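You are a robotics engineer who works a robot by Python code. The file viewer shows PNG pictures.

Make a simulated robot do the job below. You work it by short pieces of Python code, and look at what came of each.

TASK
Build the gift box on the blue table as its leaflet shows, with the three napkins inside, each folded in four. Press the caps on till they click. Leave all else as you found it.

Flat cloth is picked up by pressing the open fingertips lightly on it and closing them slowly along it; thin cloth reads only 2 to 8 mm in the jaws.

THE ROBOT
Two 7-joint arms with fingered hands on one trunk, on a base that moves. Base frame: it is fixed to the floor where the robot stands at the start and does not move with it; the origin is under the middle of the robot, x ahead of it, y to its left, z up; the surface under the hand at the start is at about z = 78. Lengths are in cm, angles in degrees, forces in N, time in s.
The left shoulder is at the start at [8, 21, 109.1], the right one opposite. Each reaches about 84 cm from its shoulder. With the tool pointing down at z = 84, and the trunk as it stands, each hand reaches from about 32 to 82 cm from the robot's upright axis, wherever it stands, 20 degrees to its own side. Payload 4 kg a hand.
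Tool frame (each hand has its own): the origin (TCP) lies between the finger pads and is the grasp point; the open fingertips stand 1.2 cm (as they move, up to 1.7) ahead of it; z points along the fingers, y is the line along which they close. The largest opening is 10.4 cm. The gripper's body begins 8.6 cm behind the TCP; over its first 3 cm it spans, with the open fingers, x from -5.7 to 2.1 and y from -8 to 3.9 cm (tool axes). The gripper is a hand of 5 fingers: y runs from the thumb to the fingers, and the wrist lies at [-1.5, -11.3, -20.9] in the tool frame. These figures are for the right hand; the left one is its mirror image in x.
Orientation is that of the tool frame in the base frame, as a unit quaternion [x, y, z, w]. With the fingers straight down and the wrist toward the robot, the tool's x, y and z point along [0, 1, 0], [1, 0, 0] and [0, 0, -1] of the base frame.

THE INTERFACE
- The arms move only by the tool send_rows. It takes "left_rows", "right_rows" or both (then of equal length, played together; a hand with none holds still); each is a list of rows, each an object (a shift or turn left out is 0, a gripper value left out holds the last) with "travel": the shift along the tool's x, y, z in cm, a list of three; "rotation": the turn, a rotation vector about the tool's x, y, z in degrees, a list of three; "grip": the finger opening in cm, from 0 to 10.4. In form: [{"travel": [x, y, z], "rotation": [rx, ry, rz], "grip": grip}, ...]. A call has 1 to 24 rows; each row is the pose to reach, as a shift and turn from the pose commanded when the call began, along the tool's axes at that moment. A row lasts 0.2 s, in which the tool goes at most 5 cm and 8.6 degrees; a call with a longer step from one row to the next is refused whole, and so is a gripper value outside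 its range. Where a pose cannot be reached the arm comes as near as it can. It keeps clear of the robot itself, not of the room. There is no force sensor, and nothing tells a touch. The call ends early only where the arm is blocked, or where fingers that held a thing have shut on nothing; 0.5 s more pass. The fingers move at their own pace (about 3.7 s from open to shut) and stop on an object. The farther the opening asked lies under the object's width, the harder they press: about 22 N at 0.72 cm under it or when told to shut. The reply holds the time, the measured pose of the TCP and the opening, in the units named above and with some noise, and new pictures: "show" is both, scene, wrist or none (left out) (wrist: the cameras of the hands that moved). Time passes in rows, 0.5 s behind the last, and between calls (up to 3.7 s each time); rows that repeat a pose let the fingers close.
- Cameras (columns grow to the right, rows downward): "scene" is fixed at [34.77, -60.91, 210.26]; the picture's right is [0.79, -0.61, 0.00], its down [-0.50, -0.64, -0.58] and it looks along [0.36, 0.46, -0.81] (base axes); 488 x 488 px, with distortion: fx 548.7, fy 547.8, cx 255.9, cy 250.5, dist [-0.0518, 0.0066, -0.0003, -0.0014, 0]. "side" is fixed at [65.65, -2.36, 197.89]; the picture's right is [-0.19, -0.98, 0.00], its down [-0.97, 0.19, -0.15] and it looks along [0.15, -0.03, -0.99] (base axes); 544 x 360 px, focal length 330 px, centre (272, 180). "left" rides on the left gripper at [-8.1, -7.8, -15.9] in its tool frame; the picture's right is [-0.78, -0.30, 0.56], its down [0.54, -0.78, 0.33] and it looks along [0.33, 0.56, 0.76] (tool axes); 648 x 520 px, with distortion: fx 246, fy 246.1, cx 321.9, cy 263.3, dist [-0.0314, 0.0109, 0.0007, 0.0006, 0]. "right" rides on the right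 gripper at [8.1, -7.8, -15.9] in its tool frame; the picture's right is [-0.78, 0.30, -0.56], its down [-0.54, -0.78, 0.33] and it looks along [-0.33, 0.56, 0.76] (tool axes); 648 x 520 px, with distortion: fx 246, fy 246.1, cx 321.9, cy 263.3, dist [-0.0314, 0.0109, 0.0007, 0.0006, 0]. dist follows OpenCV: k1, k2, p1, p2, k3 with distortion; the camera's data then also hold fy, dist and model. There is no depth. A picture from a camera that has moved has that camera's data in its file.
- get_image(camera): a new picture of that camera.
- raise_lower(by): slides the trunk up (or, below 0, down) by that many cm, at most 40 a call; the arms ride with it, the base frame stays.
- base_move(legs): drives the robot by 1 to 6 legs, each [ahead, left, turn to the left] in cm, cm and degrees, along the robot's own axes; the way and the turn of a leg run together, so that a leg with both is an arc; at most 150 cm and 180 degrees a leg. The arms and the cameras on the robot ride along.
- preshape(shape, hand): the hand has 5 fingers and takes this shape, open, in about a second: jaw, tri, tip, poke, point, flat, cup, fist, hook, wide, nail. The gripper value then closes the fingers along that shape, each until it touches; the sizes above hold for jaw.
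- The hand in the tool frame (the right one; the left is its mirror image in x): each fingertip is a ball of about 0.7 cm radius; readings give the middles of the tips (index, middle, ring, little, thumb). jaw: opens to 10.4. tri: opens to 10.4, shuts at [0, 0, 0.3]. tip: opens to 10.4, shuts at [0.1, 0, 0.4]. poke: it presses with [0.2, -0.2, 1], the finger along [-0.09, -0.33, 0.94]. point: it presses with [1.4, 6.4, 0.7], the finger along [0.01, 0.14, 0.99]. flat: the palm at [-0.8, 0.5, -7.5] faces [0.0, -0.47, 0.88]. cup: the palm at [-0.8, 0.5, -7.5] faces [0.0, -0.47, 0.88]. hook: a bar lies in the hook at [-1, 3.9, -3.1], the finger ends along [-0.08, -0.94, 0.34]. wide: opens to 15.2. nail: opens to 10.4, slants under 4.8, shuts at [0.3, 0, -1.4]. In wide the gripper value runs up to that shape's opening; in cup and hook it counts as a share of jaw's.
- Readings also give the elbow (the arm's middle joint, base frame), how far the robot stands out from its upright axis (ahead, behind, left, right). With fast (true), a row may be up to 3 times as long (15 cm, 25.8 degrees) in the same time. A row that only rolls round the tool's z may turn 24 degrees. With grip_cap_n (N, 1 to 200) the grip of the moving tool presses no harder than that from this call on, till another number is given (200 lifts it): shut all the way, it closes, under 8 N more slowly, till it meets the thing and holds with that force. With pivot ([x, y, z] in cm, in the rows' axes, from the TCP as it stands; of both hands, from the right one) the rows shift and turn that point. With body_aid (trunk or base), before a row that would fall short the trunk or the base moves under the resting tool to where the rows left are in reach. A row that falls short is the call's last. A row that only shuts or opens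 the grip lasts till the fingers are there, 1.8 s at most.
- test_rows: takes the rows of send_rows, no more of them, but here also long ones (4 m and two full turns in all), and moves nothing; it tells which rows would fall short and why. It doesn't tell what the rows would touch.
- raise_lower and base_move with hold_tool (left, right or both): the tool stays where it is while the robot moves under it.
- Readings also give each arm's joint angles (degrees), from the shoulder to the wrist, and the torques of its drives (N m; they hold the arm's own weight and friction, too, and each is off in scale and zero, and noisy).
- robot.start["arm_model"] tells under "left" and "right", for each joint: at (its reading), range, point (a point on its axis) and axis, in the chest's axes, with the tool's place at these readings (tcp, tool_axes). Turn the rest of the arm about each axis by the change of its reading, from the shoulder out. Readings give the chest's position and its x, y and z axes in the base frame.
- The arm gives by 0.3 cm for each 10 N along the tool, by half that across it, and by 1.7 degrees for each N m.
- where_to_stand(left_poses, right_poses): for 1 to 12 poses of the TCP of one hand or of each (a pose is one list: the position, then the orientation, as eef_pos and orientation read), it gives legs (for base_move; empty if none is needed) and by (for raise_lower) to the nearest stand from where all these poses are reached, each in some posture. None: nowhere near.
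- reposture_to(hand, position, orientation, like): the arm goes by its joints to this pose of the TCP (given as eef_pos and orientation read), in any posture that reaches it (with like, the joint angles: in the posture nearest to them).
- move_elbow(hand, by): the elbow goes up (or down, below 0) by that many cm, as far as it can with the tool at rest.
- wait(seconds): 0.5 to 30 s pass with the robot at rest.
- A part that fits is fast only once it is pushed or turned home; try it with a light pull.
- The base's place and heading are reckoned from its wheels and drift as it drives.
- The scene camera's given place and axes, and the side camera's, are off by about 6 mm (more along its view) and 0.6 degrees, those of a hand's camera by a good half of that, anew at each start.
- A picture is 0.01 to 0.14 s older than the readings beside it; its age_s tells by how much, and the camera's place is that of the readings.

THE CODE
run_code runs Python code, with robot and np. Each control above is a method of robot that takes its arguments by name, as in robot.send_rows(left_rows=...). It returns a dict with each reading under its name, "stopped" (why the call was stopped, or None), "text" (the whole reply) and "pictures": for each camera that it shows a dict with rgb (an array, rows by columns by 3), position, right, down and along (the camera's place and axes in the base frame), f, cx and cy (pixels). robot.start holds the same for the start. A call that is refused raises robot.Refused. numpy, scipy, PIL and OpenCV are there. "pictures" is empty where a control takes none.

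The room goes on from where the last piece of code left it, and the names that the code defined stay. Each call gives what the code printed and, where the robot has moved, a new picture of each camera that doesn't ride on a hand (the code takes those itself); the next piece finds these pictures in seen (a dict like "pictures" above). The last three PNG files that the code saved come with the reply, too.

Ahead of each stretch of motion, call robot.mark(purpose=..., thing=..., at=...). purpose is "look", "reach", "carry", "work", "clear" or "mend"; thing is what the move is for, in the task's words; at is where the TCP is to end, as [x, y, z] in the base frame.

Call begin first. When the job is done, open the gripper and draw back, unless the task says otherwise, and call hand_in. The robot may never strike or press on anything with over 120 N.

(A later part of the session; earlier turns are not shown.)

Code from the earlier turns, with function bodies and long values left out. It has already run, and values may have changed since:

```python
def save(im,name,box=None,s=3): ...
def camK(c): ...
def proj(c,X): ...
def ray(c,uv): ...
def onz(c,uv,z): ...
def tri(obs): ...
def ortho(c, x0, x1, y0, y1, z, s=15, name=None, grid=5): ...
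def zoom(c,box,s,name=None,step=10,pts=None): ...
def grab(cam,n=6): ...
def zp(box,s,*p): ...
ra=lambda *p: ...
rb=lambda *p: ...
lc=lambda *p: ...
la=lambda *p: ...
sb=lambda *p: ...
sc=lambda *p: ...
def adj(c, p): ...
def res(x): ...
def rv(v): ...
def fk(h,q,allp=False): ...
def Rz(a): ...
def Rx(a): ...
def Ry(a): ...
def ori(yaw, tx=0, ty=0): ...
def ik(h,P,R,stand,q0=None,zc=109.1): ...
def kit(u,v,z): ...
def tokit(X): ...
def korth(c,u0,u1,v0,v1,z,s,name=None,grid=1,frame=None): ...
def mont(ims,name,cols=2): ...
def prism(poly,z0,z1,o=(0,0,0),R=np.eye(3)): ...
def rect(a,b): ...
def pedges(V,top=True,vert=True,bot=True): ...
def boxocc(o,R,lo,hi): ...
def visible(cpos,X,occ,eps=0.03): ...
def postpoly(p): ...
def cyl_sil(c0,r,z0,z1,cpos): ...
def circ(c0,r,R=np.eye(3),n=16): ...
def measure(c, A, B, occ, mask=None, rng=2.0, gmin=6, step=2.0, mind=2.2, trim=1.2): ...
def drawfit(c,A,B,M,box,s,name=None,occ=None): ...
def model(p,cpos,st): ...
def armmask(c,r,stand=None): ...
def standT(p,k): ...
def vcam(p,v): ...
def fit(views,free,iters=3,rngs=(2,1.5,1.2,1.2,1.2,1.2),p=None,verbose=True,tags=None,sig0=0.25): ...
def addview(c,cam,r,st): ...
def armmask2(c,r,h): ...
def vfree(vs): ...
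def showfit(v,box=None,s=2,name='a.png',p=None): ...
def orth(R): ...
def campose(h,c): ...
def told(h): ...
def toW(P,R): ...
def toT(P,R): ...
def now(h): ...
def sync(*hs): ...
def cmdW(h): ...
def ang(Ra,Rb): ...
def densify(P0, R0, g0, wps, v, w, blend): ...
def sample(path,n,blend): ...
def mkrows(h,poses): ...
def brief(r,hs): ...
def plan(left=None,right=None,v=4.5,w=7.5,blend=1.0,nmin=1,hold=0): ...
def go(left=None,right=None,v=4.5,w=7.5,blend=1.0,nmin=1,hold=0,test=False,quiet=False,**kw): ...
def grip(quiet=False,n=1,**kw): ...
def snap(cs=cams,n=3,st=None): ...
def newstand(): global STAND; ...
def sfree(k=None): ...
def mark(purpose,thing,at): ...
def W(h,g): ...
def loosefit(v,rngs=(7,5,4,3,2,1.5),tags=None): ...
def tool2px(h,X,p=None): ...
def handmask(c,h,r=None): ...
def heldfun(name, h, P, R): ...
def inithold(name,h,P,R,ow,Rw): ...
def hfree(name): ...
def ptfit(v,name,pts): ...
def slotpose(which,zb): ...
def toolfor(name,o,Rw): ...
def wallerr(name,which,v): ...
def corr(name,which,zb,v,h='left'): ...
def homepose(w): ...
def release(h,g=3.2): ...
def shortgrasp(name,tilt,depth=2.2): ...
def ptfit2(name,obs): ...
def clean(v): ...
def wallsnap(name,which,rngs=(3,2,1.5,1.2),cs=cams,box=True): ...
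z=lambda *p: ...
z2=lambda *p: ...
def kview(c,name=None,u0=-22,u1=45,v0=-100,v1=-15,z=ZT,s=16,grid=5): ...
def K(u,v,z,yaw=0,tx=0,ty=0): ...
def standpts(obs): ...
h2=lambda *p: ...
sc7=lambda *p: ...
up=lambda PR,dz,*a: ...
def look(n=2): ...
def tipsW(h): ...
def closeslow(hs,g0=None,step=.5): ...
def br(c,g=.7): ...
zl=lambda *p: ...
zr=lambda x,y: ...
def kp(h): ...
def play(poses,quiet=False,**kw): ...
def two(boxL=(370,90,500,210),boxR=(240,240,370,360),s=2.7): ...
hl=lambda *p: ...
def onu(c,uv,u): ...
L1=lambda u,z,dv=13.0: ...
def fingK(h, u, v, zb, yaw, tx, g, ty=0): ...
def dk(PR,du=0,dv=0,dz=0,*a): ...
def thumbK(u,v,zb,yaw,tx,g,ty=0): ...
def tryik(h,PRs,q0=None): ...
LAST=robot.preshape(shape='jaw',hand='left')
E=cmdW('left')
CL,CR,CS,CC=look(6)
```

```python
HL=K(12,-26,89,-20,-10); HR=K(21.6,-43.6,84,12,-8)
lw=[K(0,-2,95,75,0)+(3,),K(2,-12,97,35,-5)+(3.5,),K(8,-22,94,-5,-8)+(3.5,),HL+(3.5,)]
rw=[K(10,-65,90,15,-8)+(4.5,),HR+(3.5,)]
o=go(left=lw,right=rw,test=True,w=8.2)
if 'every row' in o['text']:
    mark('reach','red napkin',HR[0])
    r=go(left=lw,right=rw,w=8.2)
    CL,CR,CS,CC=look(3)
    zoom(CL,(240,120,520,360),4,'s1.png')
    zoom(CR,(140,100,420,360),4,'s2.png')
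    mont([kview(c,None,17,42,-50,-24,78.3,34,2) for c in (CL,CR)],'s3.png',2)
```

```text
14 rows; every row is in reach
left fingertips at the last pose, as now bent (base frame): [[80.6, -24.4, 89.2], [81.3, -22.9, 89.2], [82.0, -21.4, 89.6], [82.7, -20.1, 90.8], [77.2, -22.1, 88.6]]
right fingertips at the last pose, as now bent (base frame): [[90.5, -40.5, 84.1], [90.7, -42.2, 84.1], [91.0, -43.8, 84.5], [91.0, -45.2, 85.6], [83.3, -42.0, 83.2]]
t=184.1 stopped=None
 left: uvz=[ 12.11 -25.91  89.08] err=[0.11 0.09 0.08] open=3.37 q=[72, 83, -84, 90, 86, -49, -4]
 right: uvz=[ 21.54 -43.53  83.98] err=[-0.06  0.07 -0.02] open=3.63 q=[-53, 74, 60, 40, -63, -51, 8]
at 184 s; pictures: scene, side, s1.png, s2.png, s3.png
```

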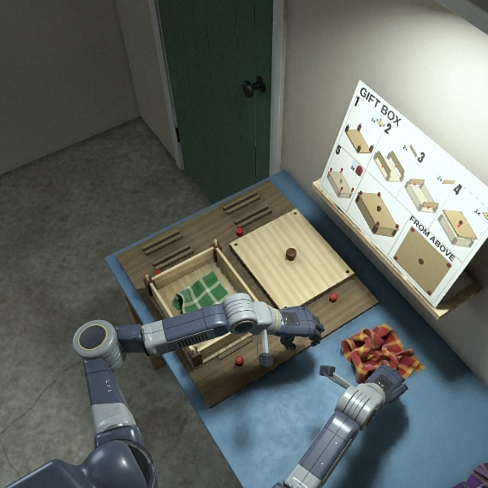

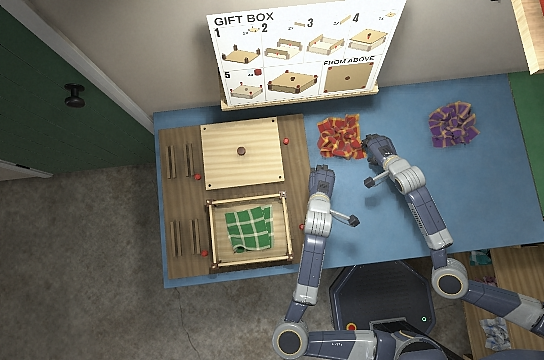

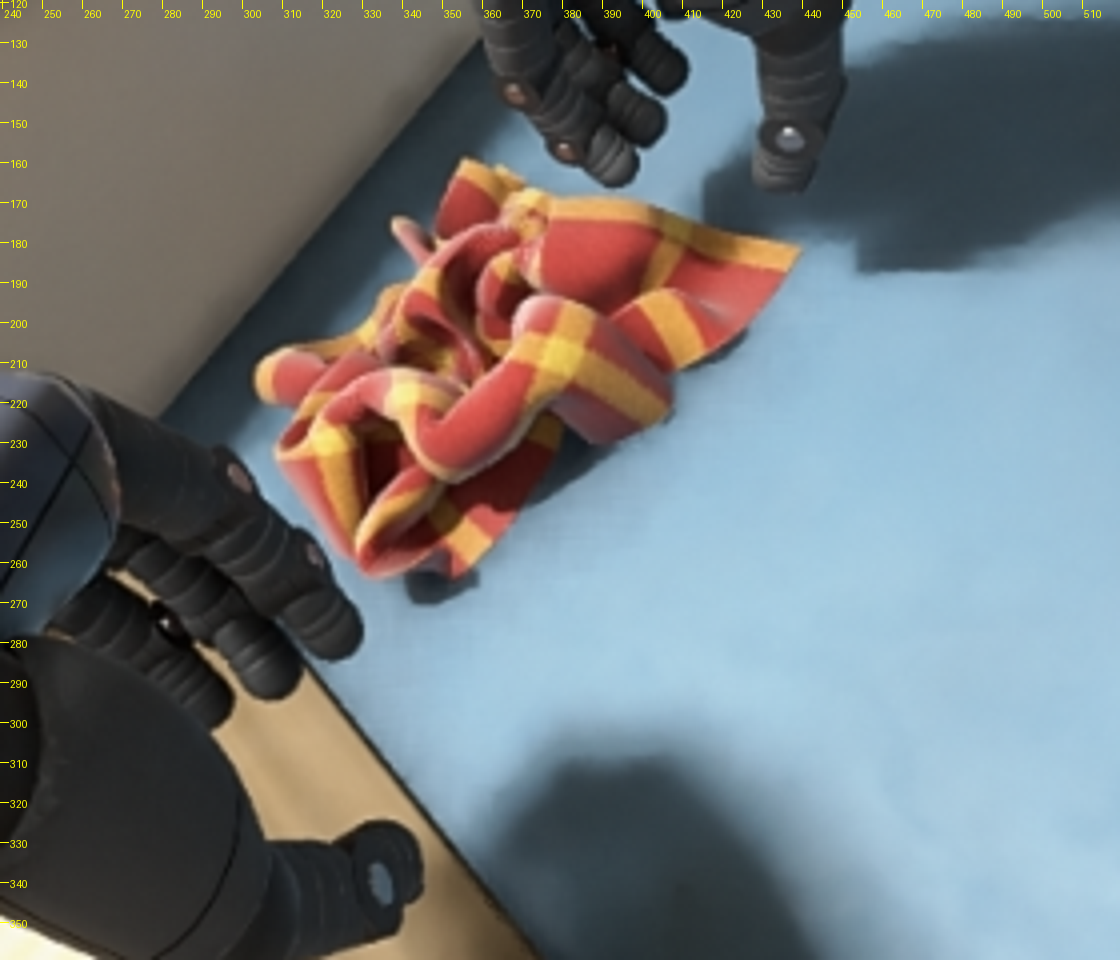

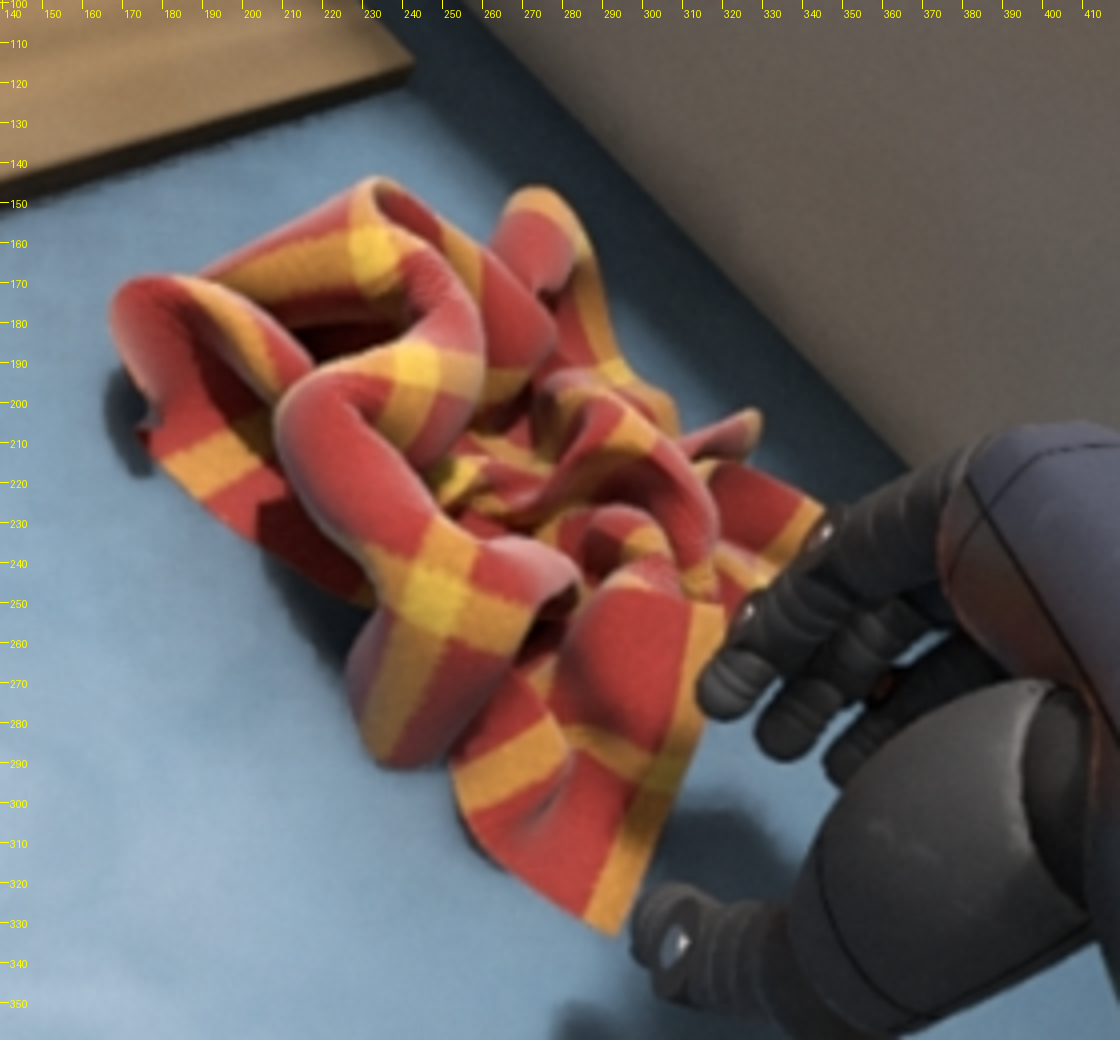

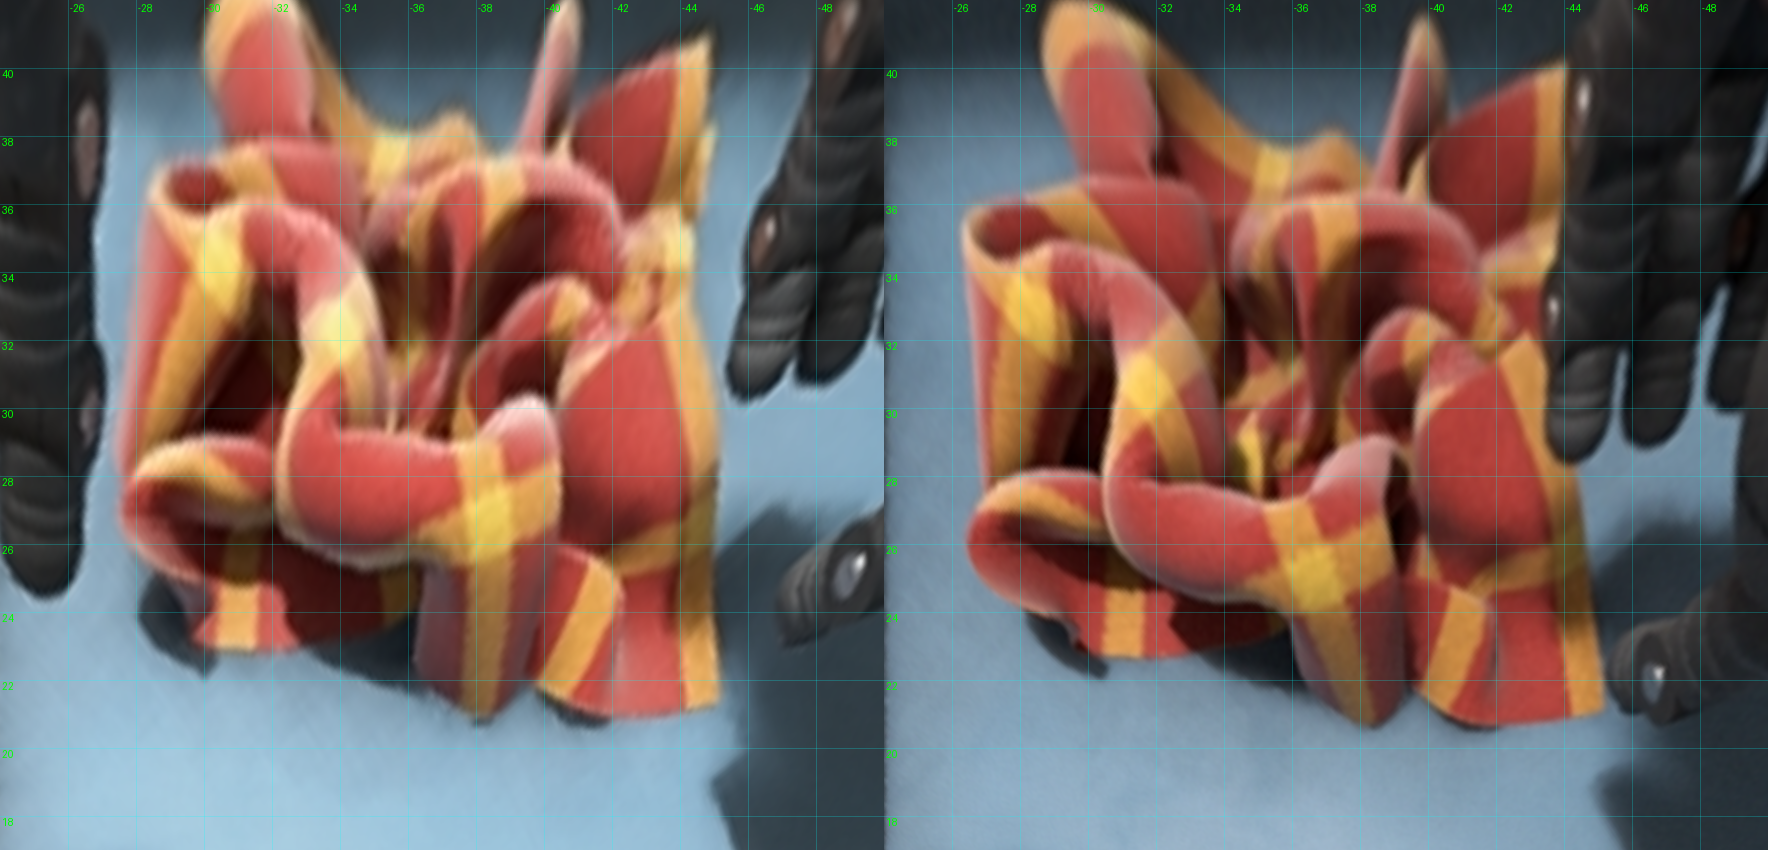

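```python
GR=thumbK(19.9,-43.5,77.62,4,-4,3.5); print(tokit(GR[0]))
mark('reach','red napkin',GR[0])
r=go(right=[up(GR,1.3,3.5,2),GR+(3.5,.7)],blend=.3)
print(tokit(tipsW('right')))
GR1=dk(GR,-.5,0,-.12)
r=play({'right':[toT(*dk(GR,-.5*f,0,-.12*f))+(g,) for f,g in ((.5,3.0),(1,2.4),(1,1.6),(1,.8),(1,0),(1,0))]})
print(tokit(tipsW('right')))
CL,CR,CS,CC=look(2)
zoom(CL,(340,110,480,230),7,'s1.png')
zoom(CR,(240,220,380,350),7,'s2.png')
```

```text
[ 22.42 -43.32  78.82]
t=185.2 stopped=None
 right: uvz=[ 22.43 -43.29  79.3 ] err=[0.02 0.03 0.48] open=3.7 q=[-45, 75, 55, 20, -72, -50, 32]
[[ 24.89 -42.49  79.15]
 [ 25.04 -44.13  79.06]
 [ 25.12 -45.9   79.44]
 [ 25.33 -47.49  80.7 ]
 [ 19.91 -43.49  78.86]]
t=187.2 stopped=None
 right: uvz=[ 22.   -43.39  78.98] err=[ 0.09 -0.07  0.28] open=0.74 q=[-46, 74, 55, 24, -72, -50, 30]
[[ 22.88 -42.64  78.7 ]
 [ 22.75 -44.43  78.81]
 [ 22.7  -46.04  79.06]
 [ 22.98 -47.64  80.26]
 [ 22.36 -43.26  79.31]]
at 187 s; pictures: scene, side, s1.png, s2.png
```

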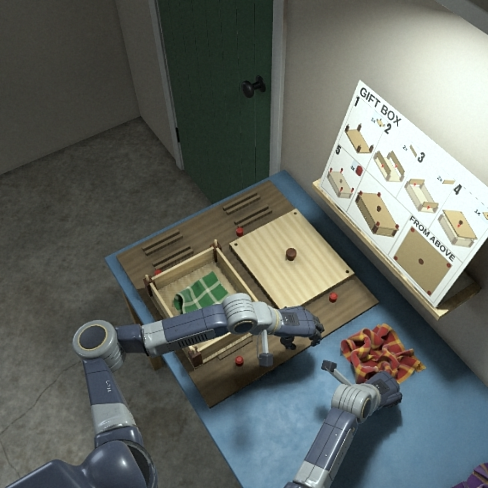

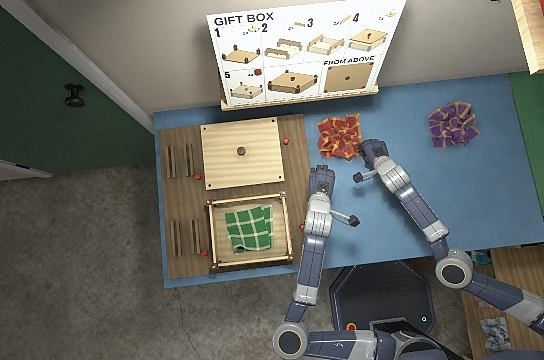

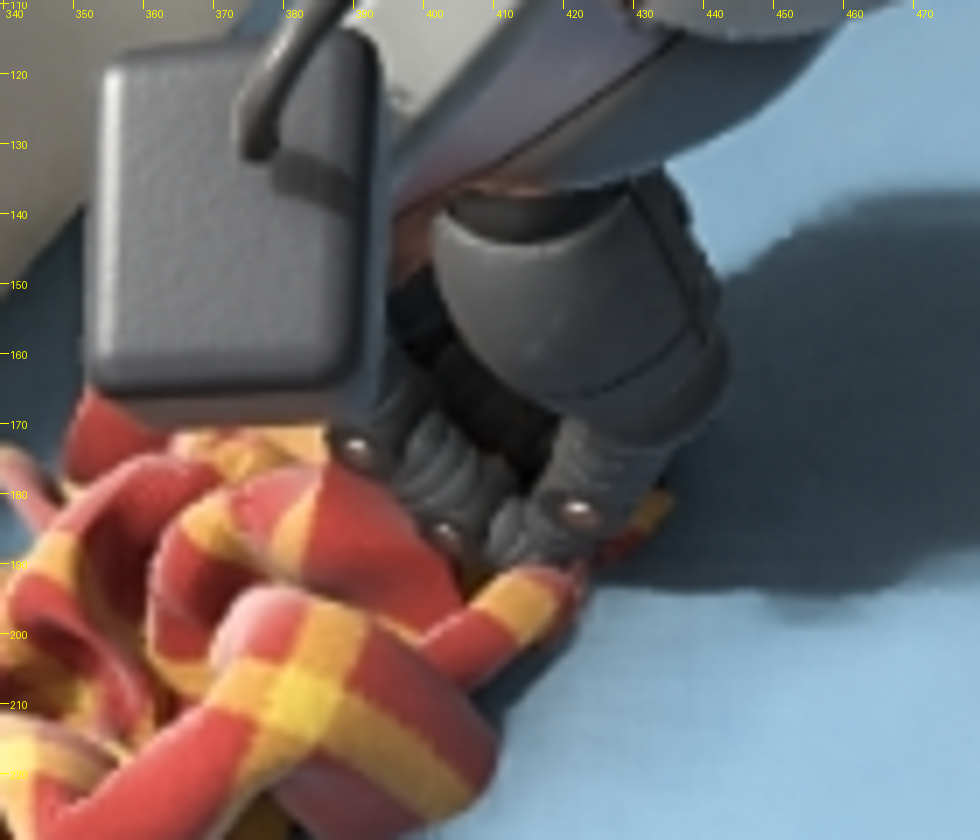

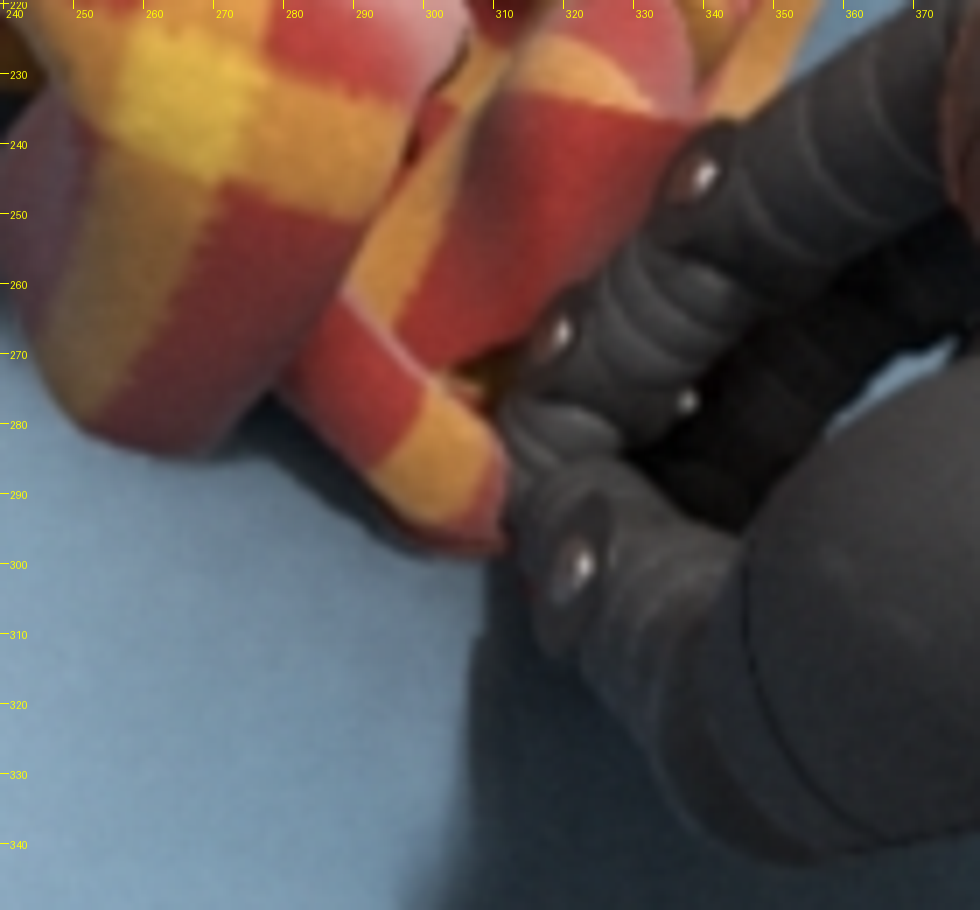

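```python
mark('work','red napkin',dk(GR1,-1,-1,3)[0])
r=go(right=[dk(GR1,-.3,0,1.2,0,.6),dk(GR1,-1,-.8,3,0,1.0)])
print(LAST['right_fingertips'])
CL,CR,CS,CC=look(2)
zoom(CL,(340,110,480,230),7,'s1.png')
zoom(CR,(240,220,380,350),7,'s2.png')
```

```text
!! stopped in row 5 (right hand): the held thing left the tool; the commanded pose is now the measured one
t=188.8 stopped=stopped in row 5 (right hand): the held thing left the tool; the commanded pose is now the measured one
 right: uvz=[ 20.85 -44.13  81.66] err=[0. 0. 0.] open=0.0 q=[-51, 74, 57, 34, -68, -55, 23]
[[0.62, 0.77, 0.52], [-1.1, 0.31, 0.36], [-2.72, 0.36, 0.02], [-4.23, 0.52, -1.2], [-0.03, 0.05, 0.12]]
at 189 s; pictures: scene, side, s1.png, s2.png
```

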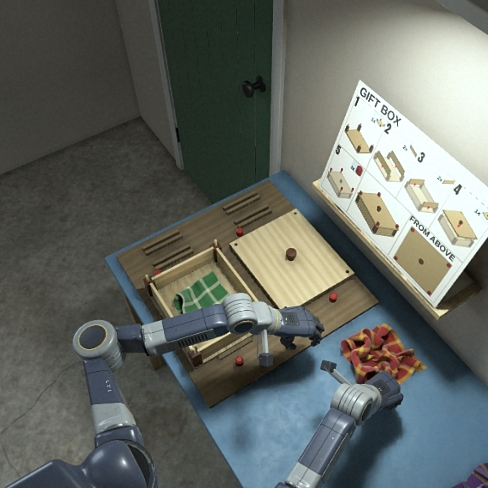

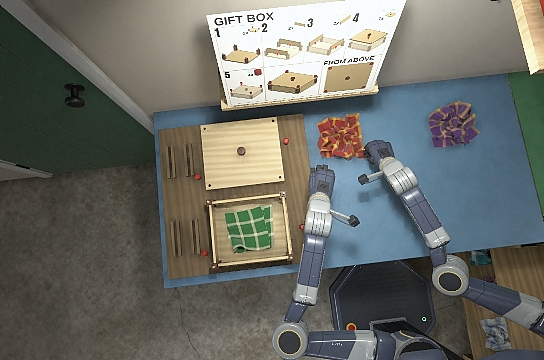

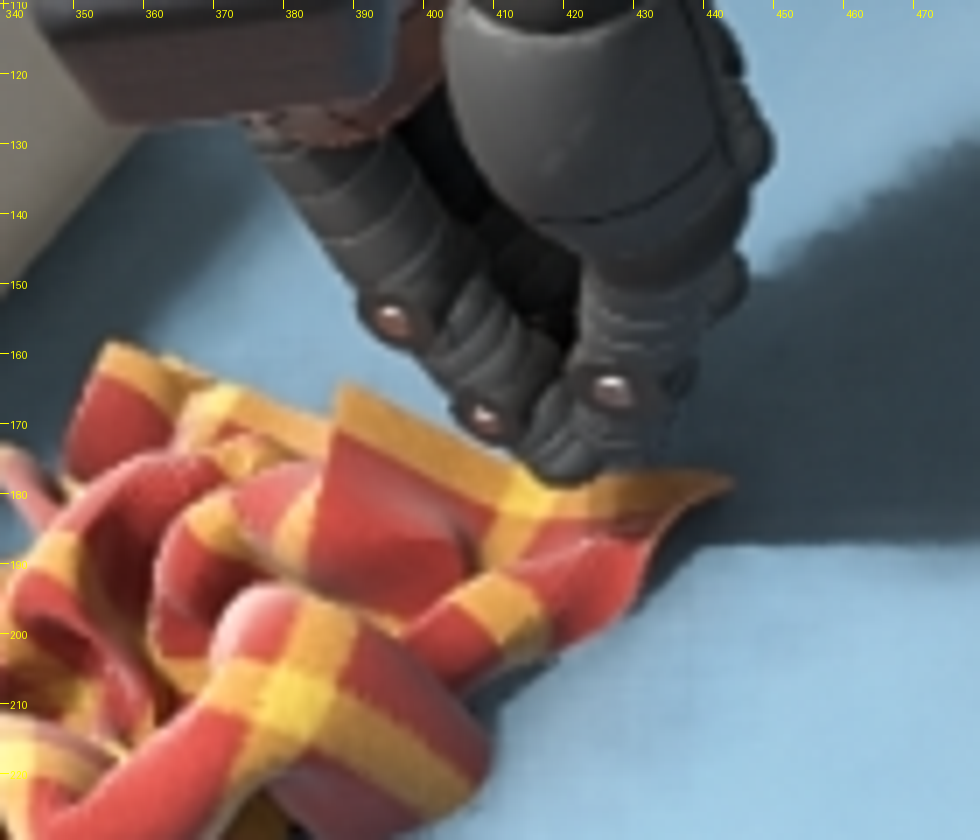

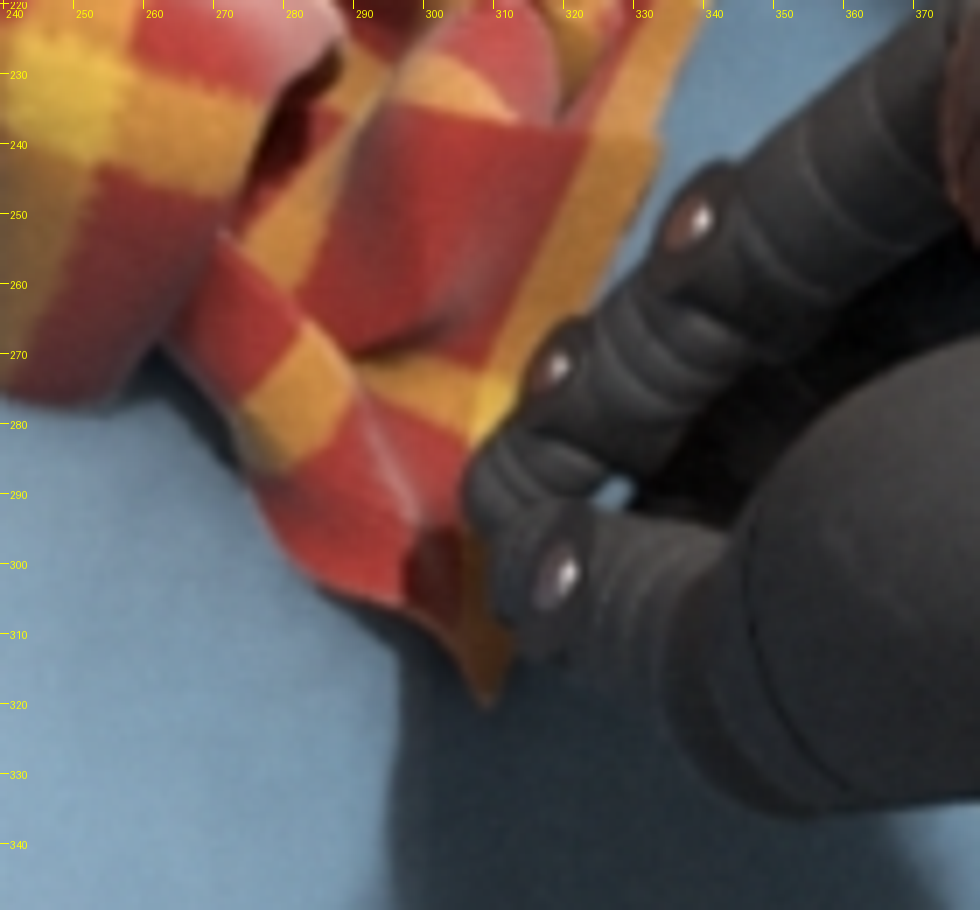

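```python
for a,b in [((444,178),(309,321)),((429,196),(285,303)),((388,164),(334,240)),((415,180),(309,277)),((424,186),(299,294))]:
    X,e=tri([(CL,a),(CR,b)]); print(tokit(X),e)
mont([kview(c,None,17,31,-50,-36,78.3,60,1) for c in (CL,CR)],'s3.png',2)
```

```text
[ 19.86 -44.88  79.84] [0.08, 0.08]
[ 20.6  -42.64  78.8 ] [0.13, 0.13]
[ 26.52 -43.    82.51] [0.11, 0.11]
[ 23.4  -43.37  79.89] [0.04, 0.04]
[ 21.48 -43.12  79.8 ] [0.09, 0.09]
at 189 s; pictures: s3.png
```

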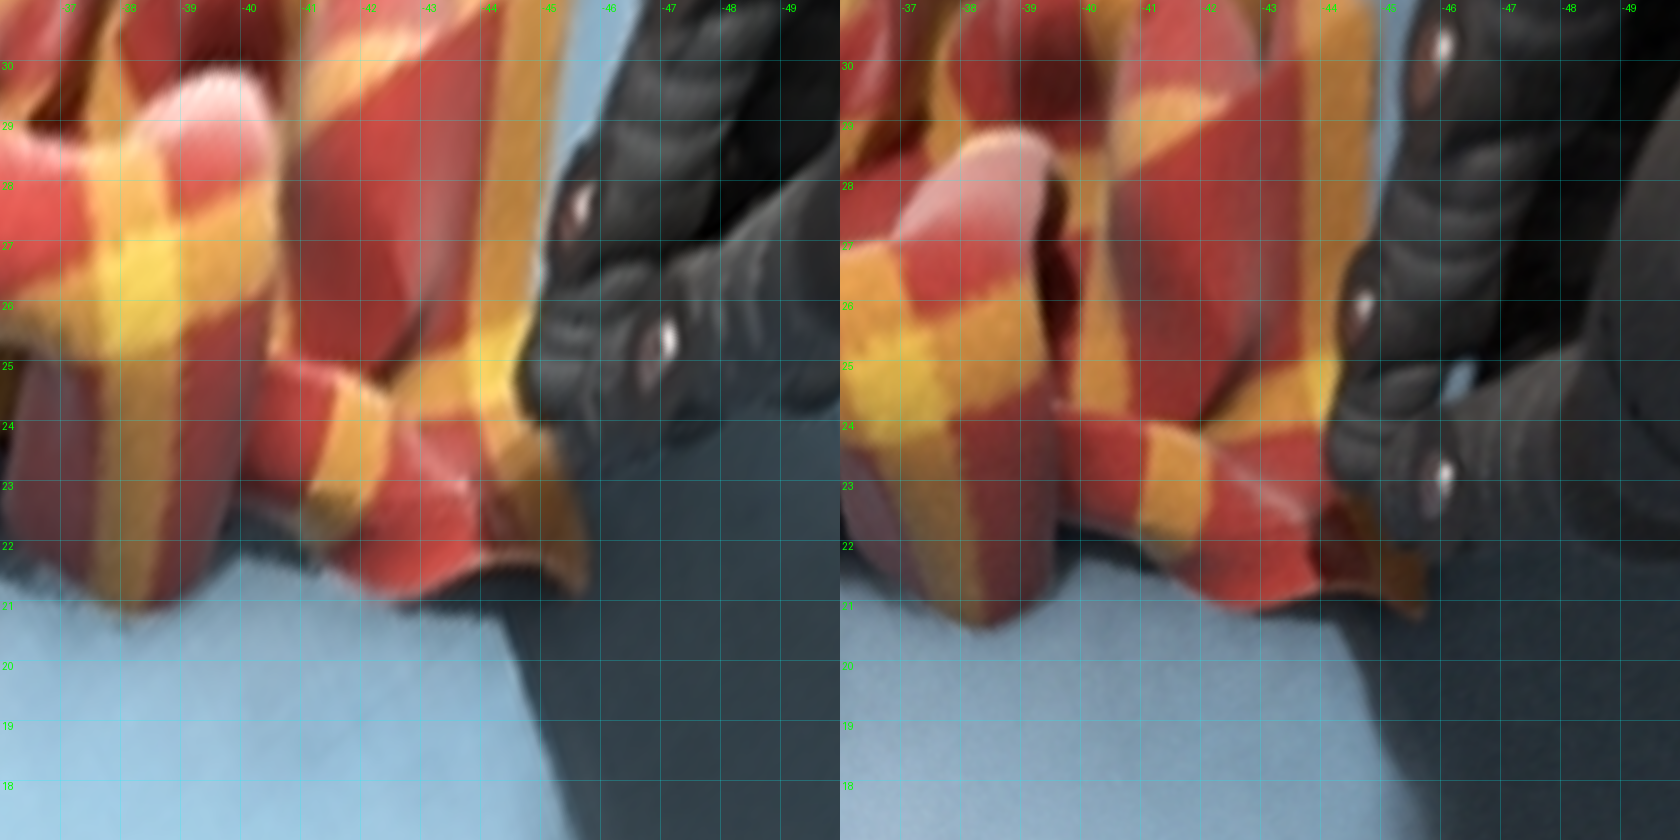

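```python
T1=thumbK(20.1,-44.4,78.25,30,-28,2.5); print(tokit(T1[0]))
d=np.array([np.cos(np.radians(30)),np.sin(np.radians(30))])
mark('mend','red napkin',T1[0])
r=go(right=[dk(T1,*(-2.6*d),1.6,2.5,1.5),dk(T1,*(-2.3*d),0,2.5,.9),T1+(2.5,.8)],blend=.4)
print(tokit(tipsW('right')))
CL,CR,CS,CC=look(2)
zoom(CL,(360,110,500,230),7,'s1.png')
zoom(CR,(240,220,380,350),7,'s2.png')
```

```text
[ 21.54 -43.57  80.19]
t=192.0 stopped=None
 right: uvz=[ 21.5  -43.55  80.07] err=[-0.03  0.02 -0.13] open=2.41 q=[-56, 55, 59, 56, -11, -33, -38]
[[ 22.81 -42.17  80.55]
 [ 23.72 -43.5   80.67]
 [ 24.49 -44.98  80.87]
 [ 24.72 -46.43  82.12]
 [ 20.08 -44.28  78.79]]
at 192 s; pictures: scene, side, s1.png, s2.png
```

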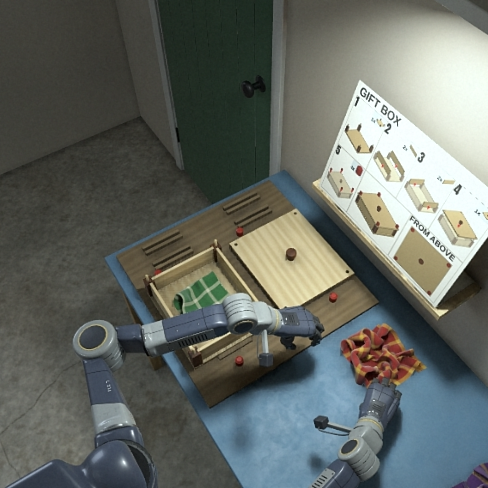

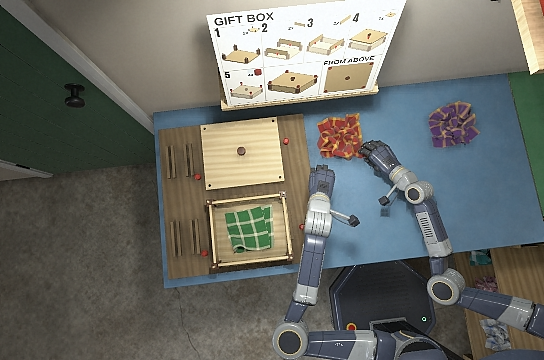

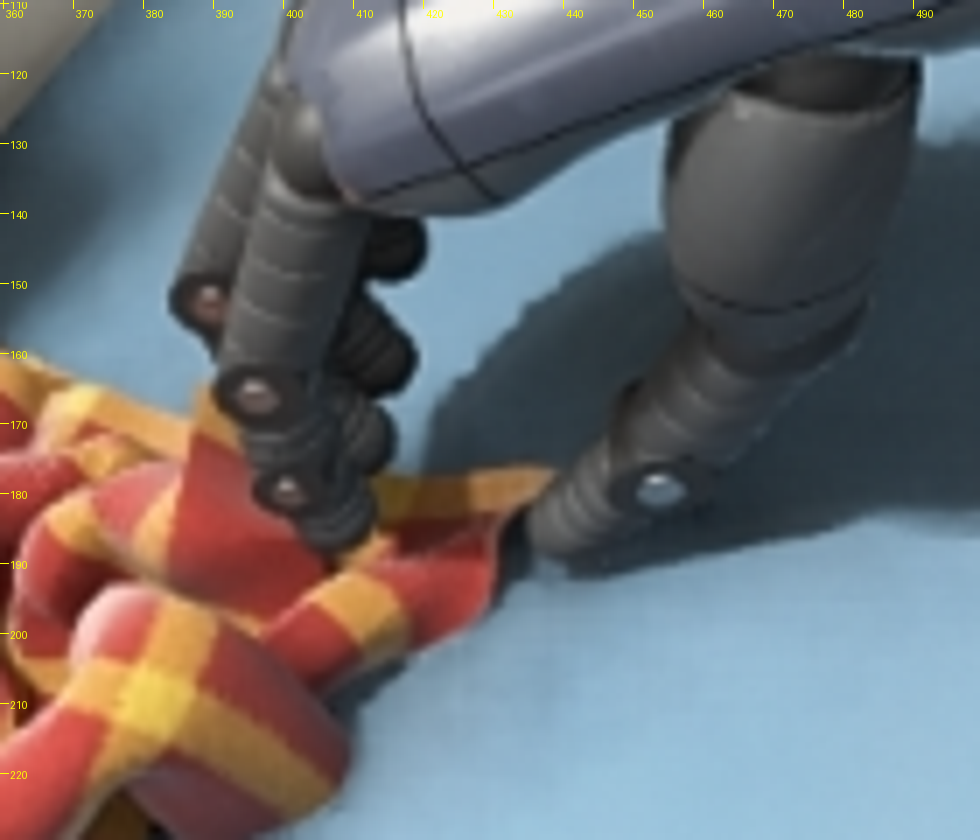

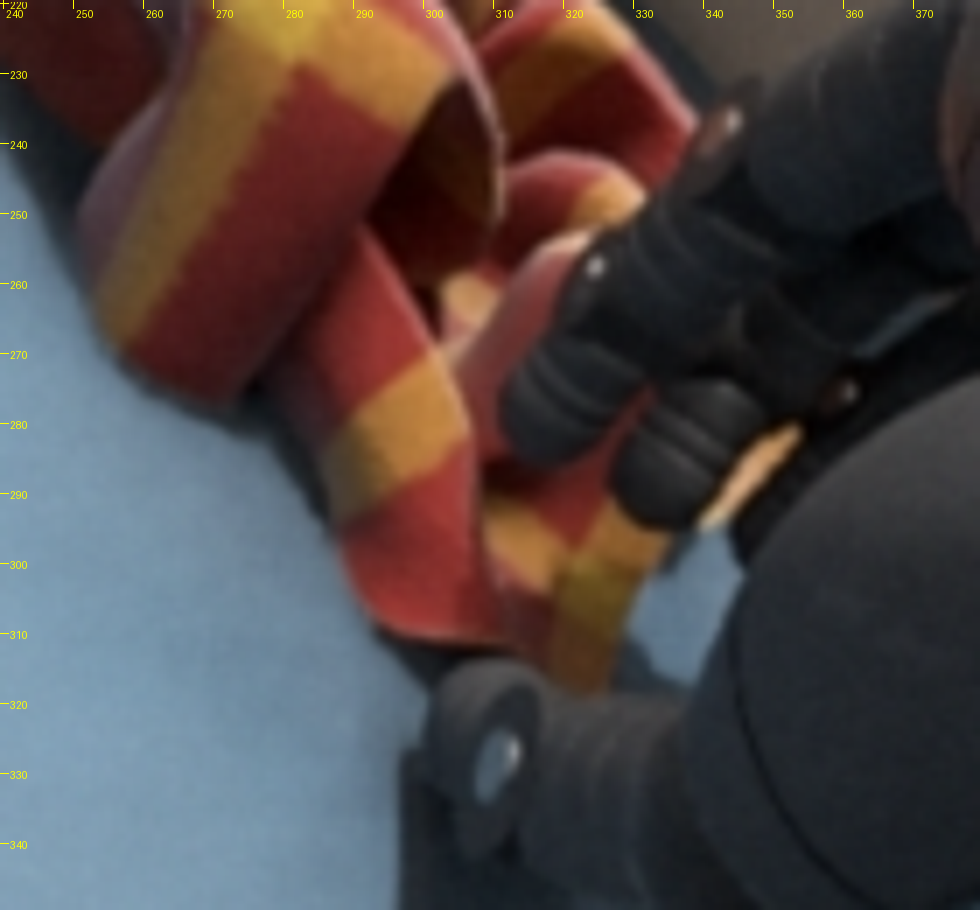

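```python
r=play({'right':[toT(*dk(T1,a*d[0],a*d[1]-.15,z))+(g,) for a,z,g in ((.5,0,2.5),(.5,-.05,2.0),(.4,-.2,1.4),(.2,-.4,.8),(.1,-.5,0),(.1,-.5,0))]})
print(tokit(tipsW('right')))
CL,CR,CS,CC=look(2)
zoom(CL,(360,110,500,230),7,'s1.png')
zoom(CR,(240,220,380,350),7,'s2.png')
```

```text
t=194.3 stopped=None
 right: uvz=[ 21.61 -43.75  79.62] err=[-0.01 -0.08 -0.07] open=0.0 q=[-55, 55, 58, 56, -10, -33, -38]
[[ 21.71 -43.01  79.43]
 [ 22.58 -44.51  79.38]
 [ 22.96 -46.15  79.47]
 [ 23.27 -47.65  80.71]
 [ 21.25 -43.96  78.91]]
at 195 s; pictures: scene, side, s1.png, s2.png
```

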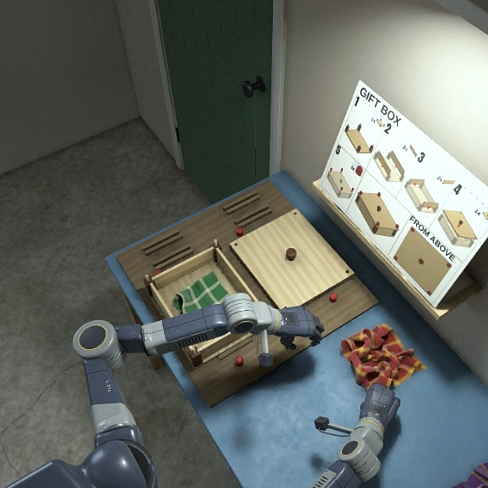

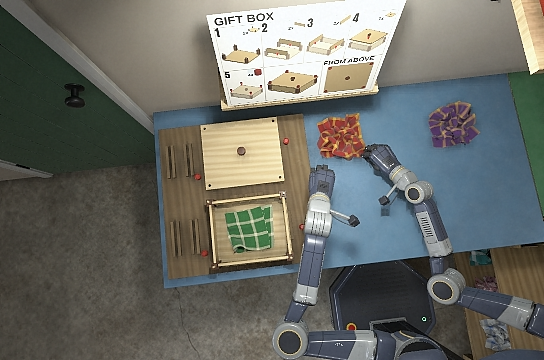

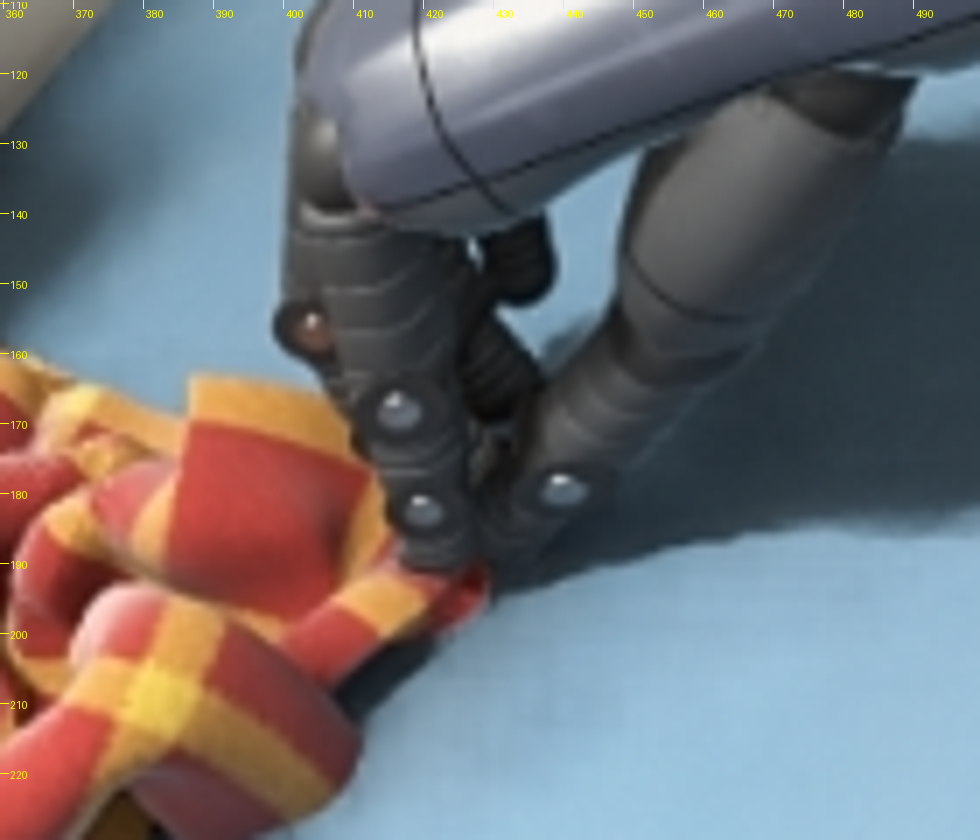

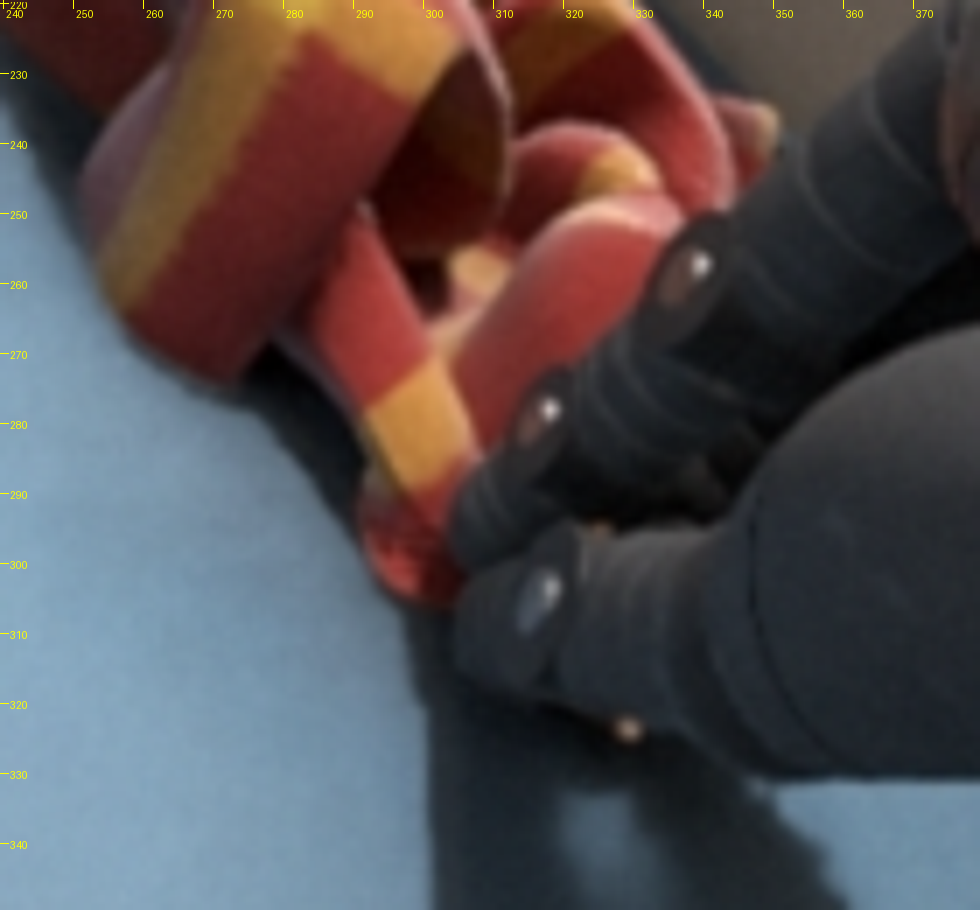

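```python
E=cmdW('right')
r=go(right=[dk(E,-.8,-.8,2.5,0,.9)])
print(LAST['right_fingertips'])
CL,CR,CS,CC=look(2)
zoom(CL,(360,110,500,230),7,'s1.png')
zoom(CR,(240,220,380,350),7,'s2.png')
```

```text
t=197.2 stopped=None
 right: uvz=[ 20.78 -44.54  82.1 ] err=[-0.04 -0.06 -0.1 ] open=0.0 q=[-57, 55, 58, 62, -11, -38, -37]
[[0.55, 0.37, 0.52], [-1.15, 0.05, 0.44], [-2.76, -0.1, 0.12], [-4.21, 0.06, -1.2], [-0.08, 0.09, 0.26]]
at 197 s; pictures: scene, side, s1.png, s2.png
```

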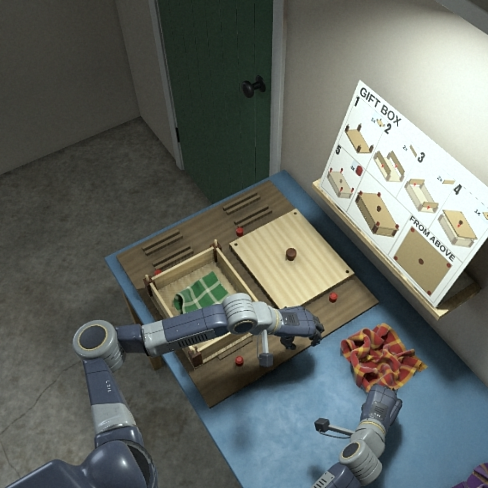

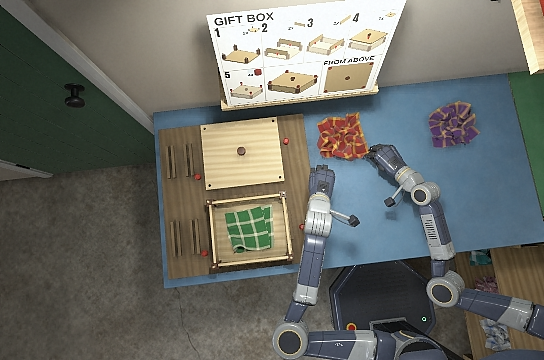

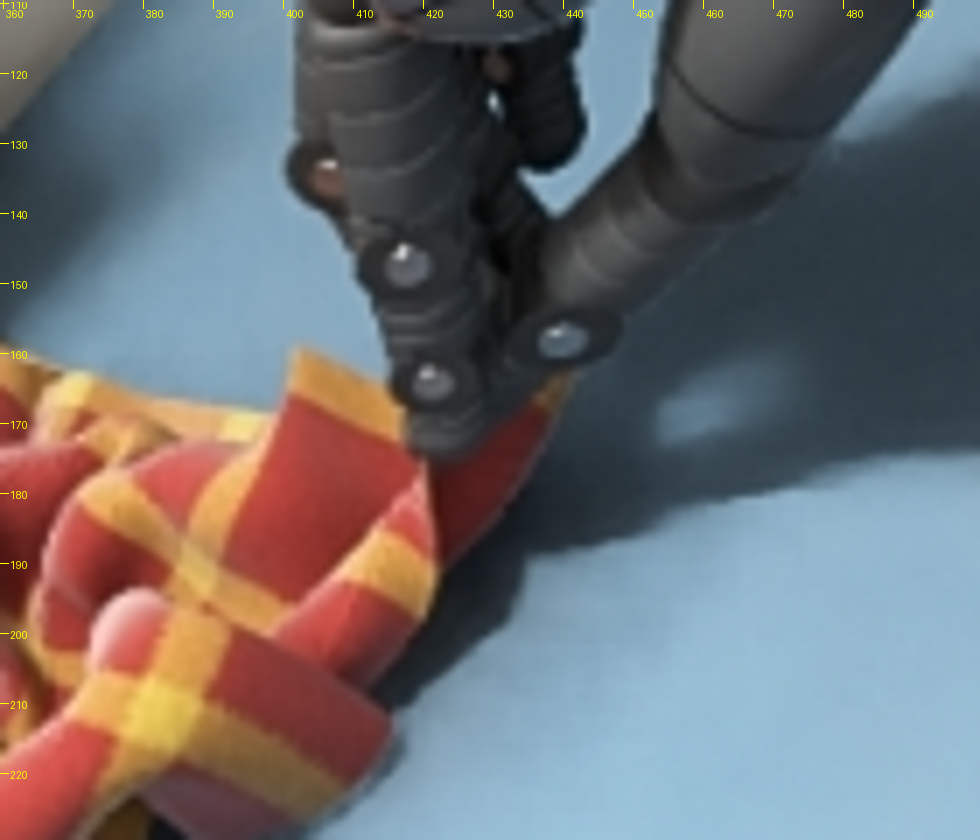

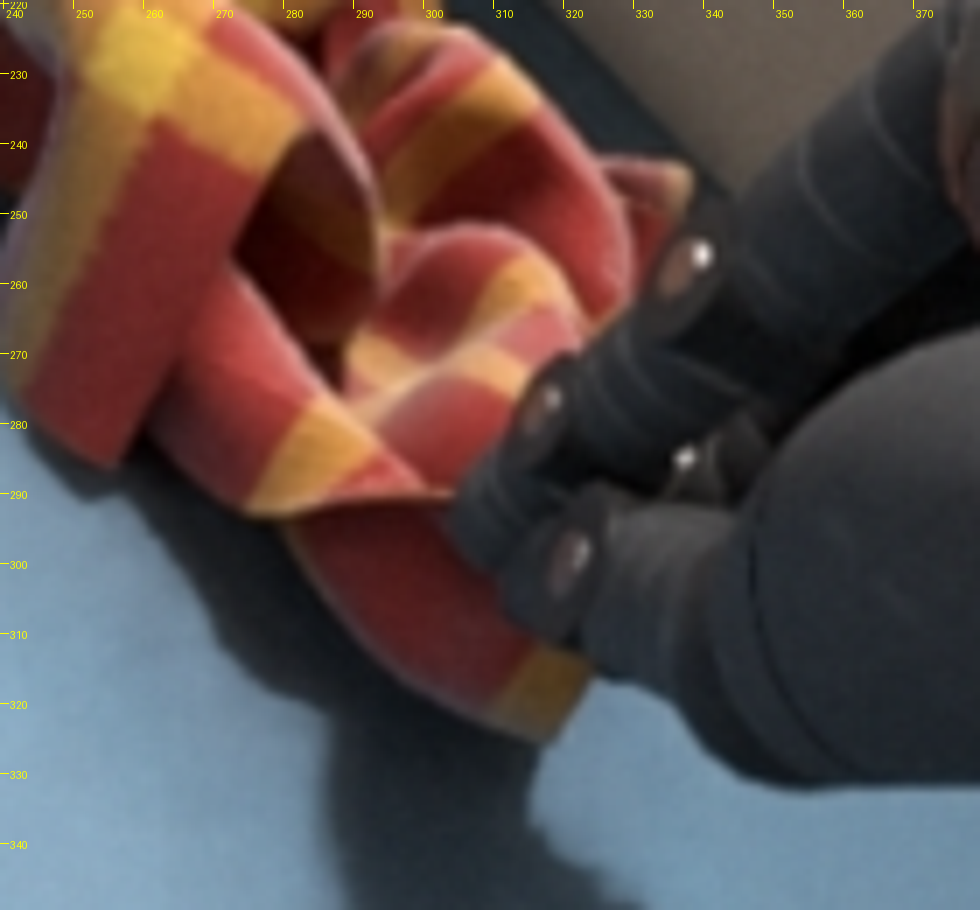

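```python
for a,b in [((442,162),(318,326)),((420,197),(275,293)),((420,175),(304,290))]:
    X,e=tri([(CL,a),(CR,b)]); print(tokit(X),e)
print(tokit(tipsW('right')))
zoom(CC,(330,320,440,430),9,'s1.png')
```

```text
[ 20.97 -46.17  80.55] [0.2, 0.2]
[ 21.03 -41.64  79.35] [0.12, 0.12]
[ 21.49 -43.21  81.46] [0.15, 0.15]
[[ 21.   -43.77  81.81]
 [ 21.57 -45.41  81.73]
 [ 22.13 -46.94  81.94]
 [ 22.44 -48.44  83.18]
 [ 20.99 -44.5   81.91]]
at 197 s; pictures: s1.png
```

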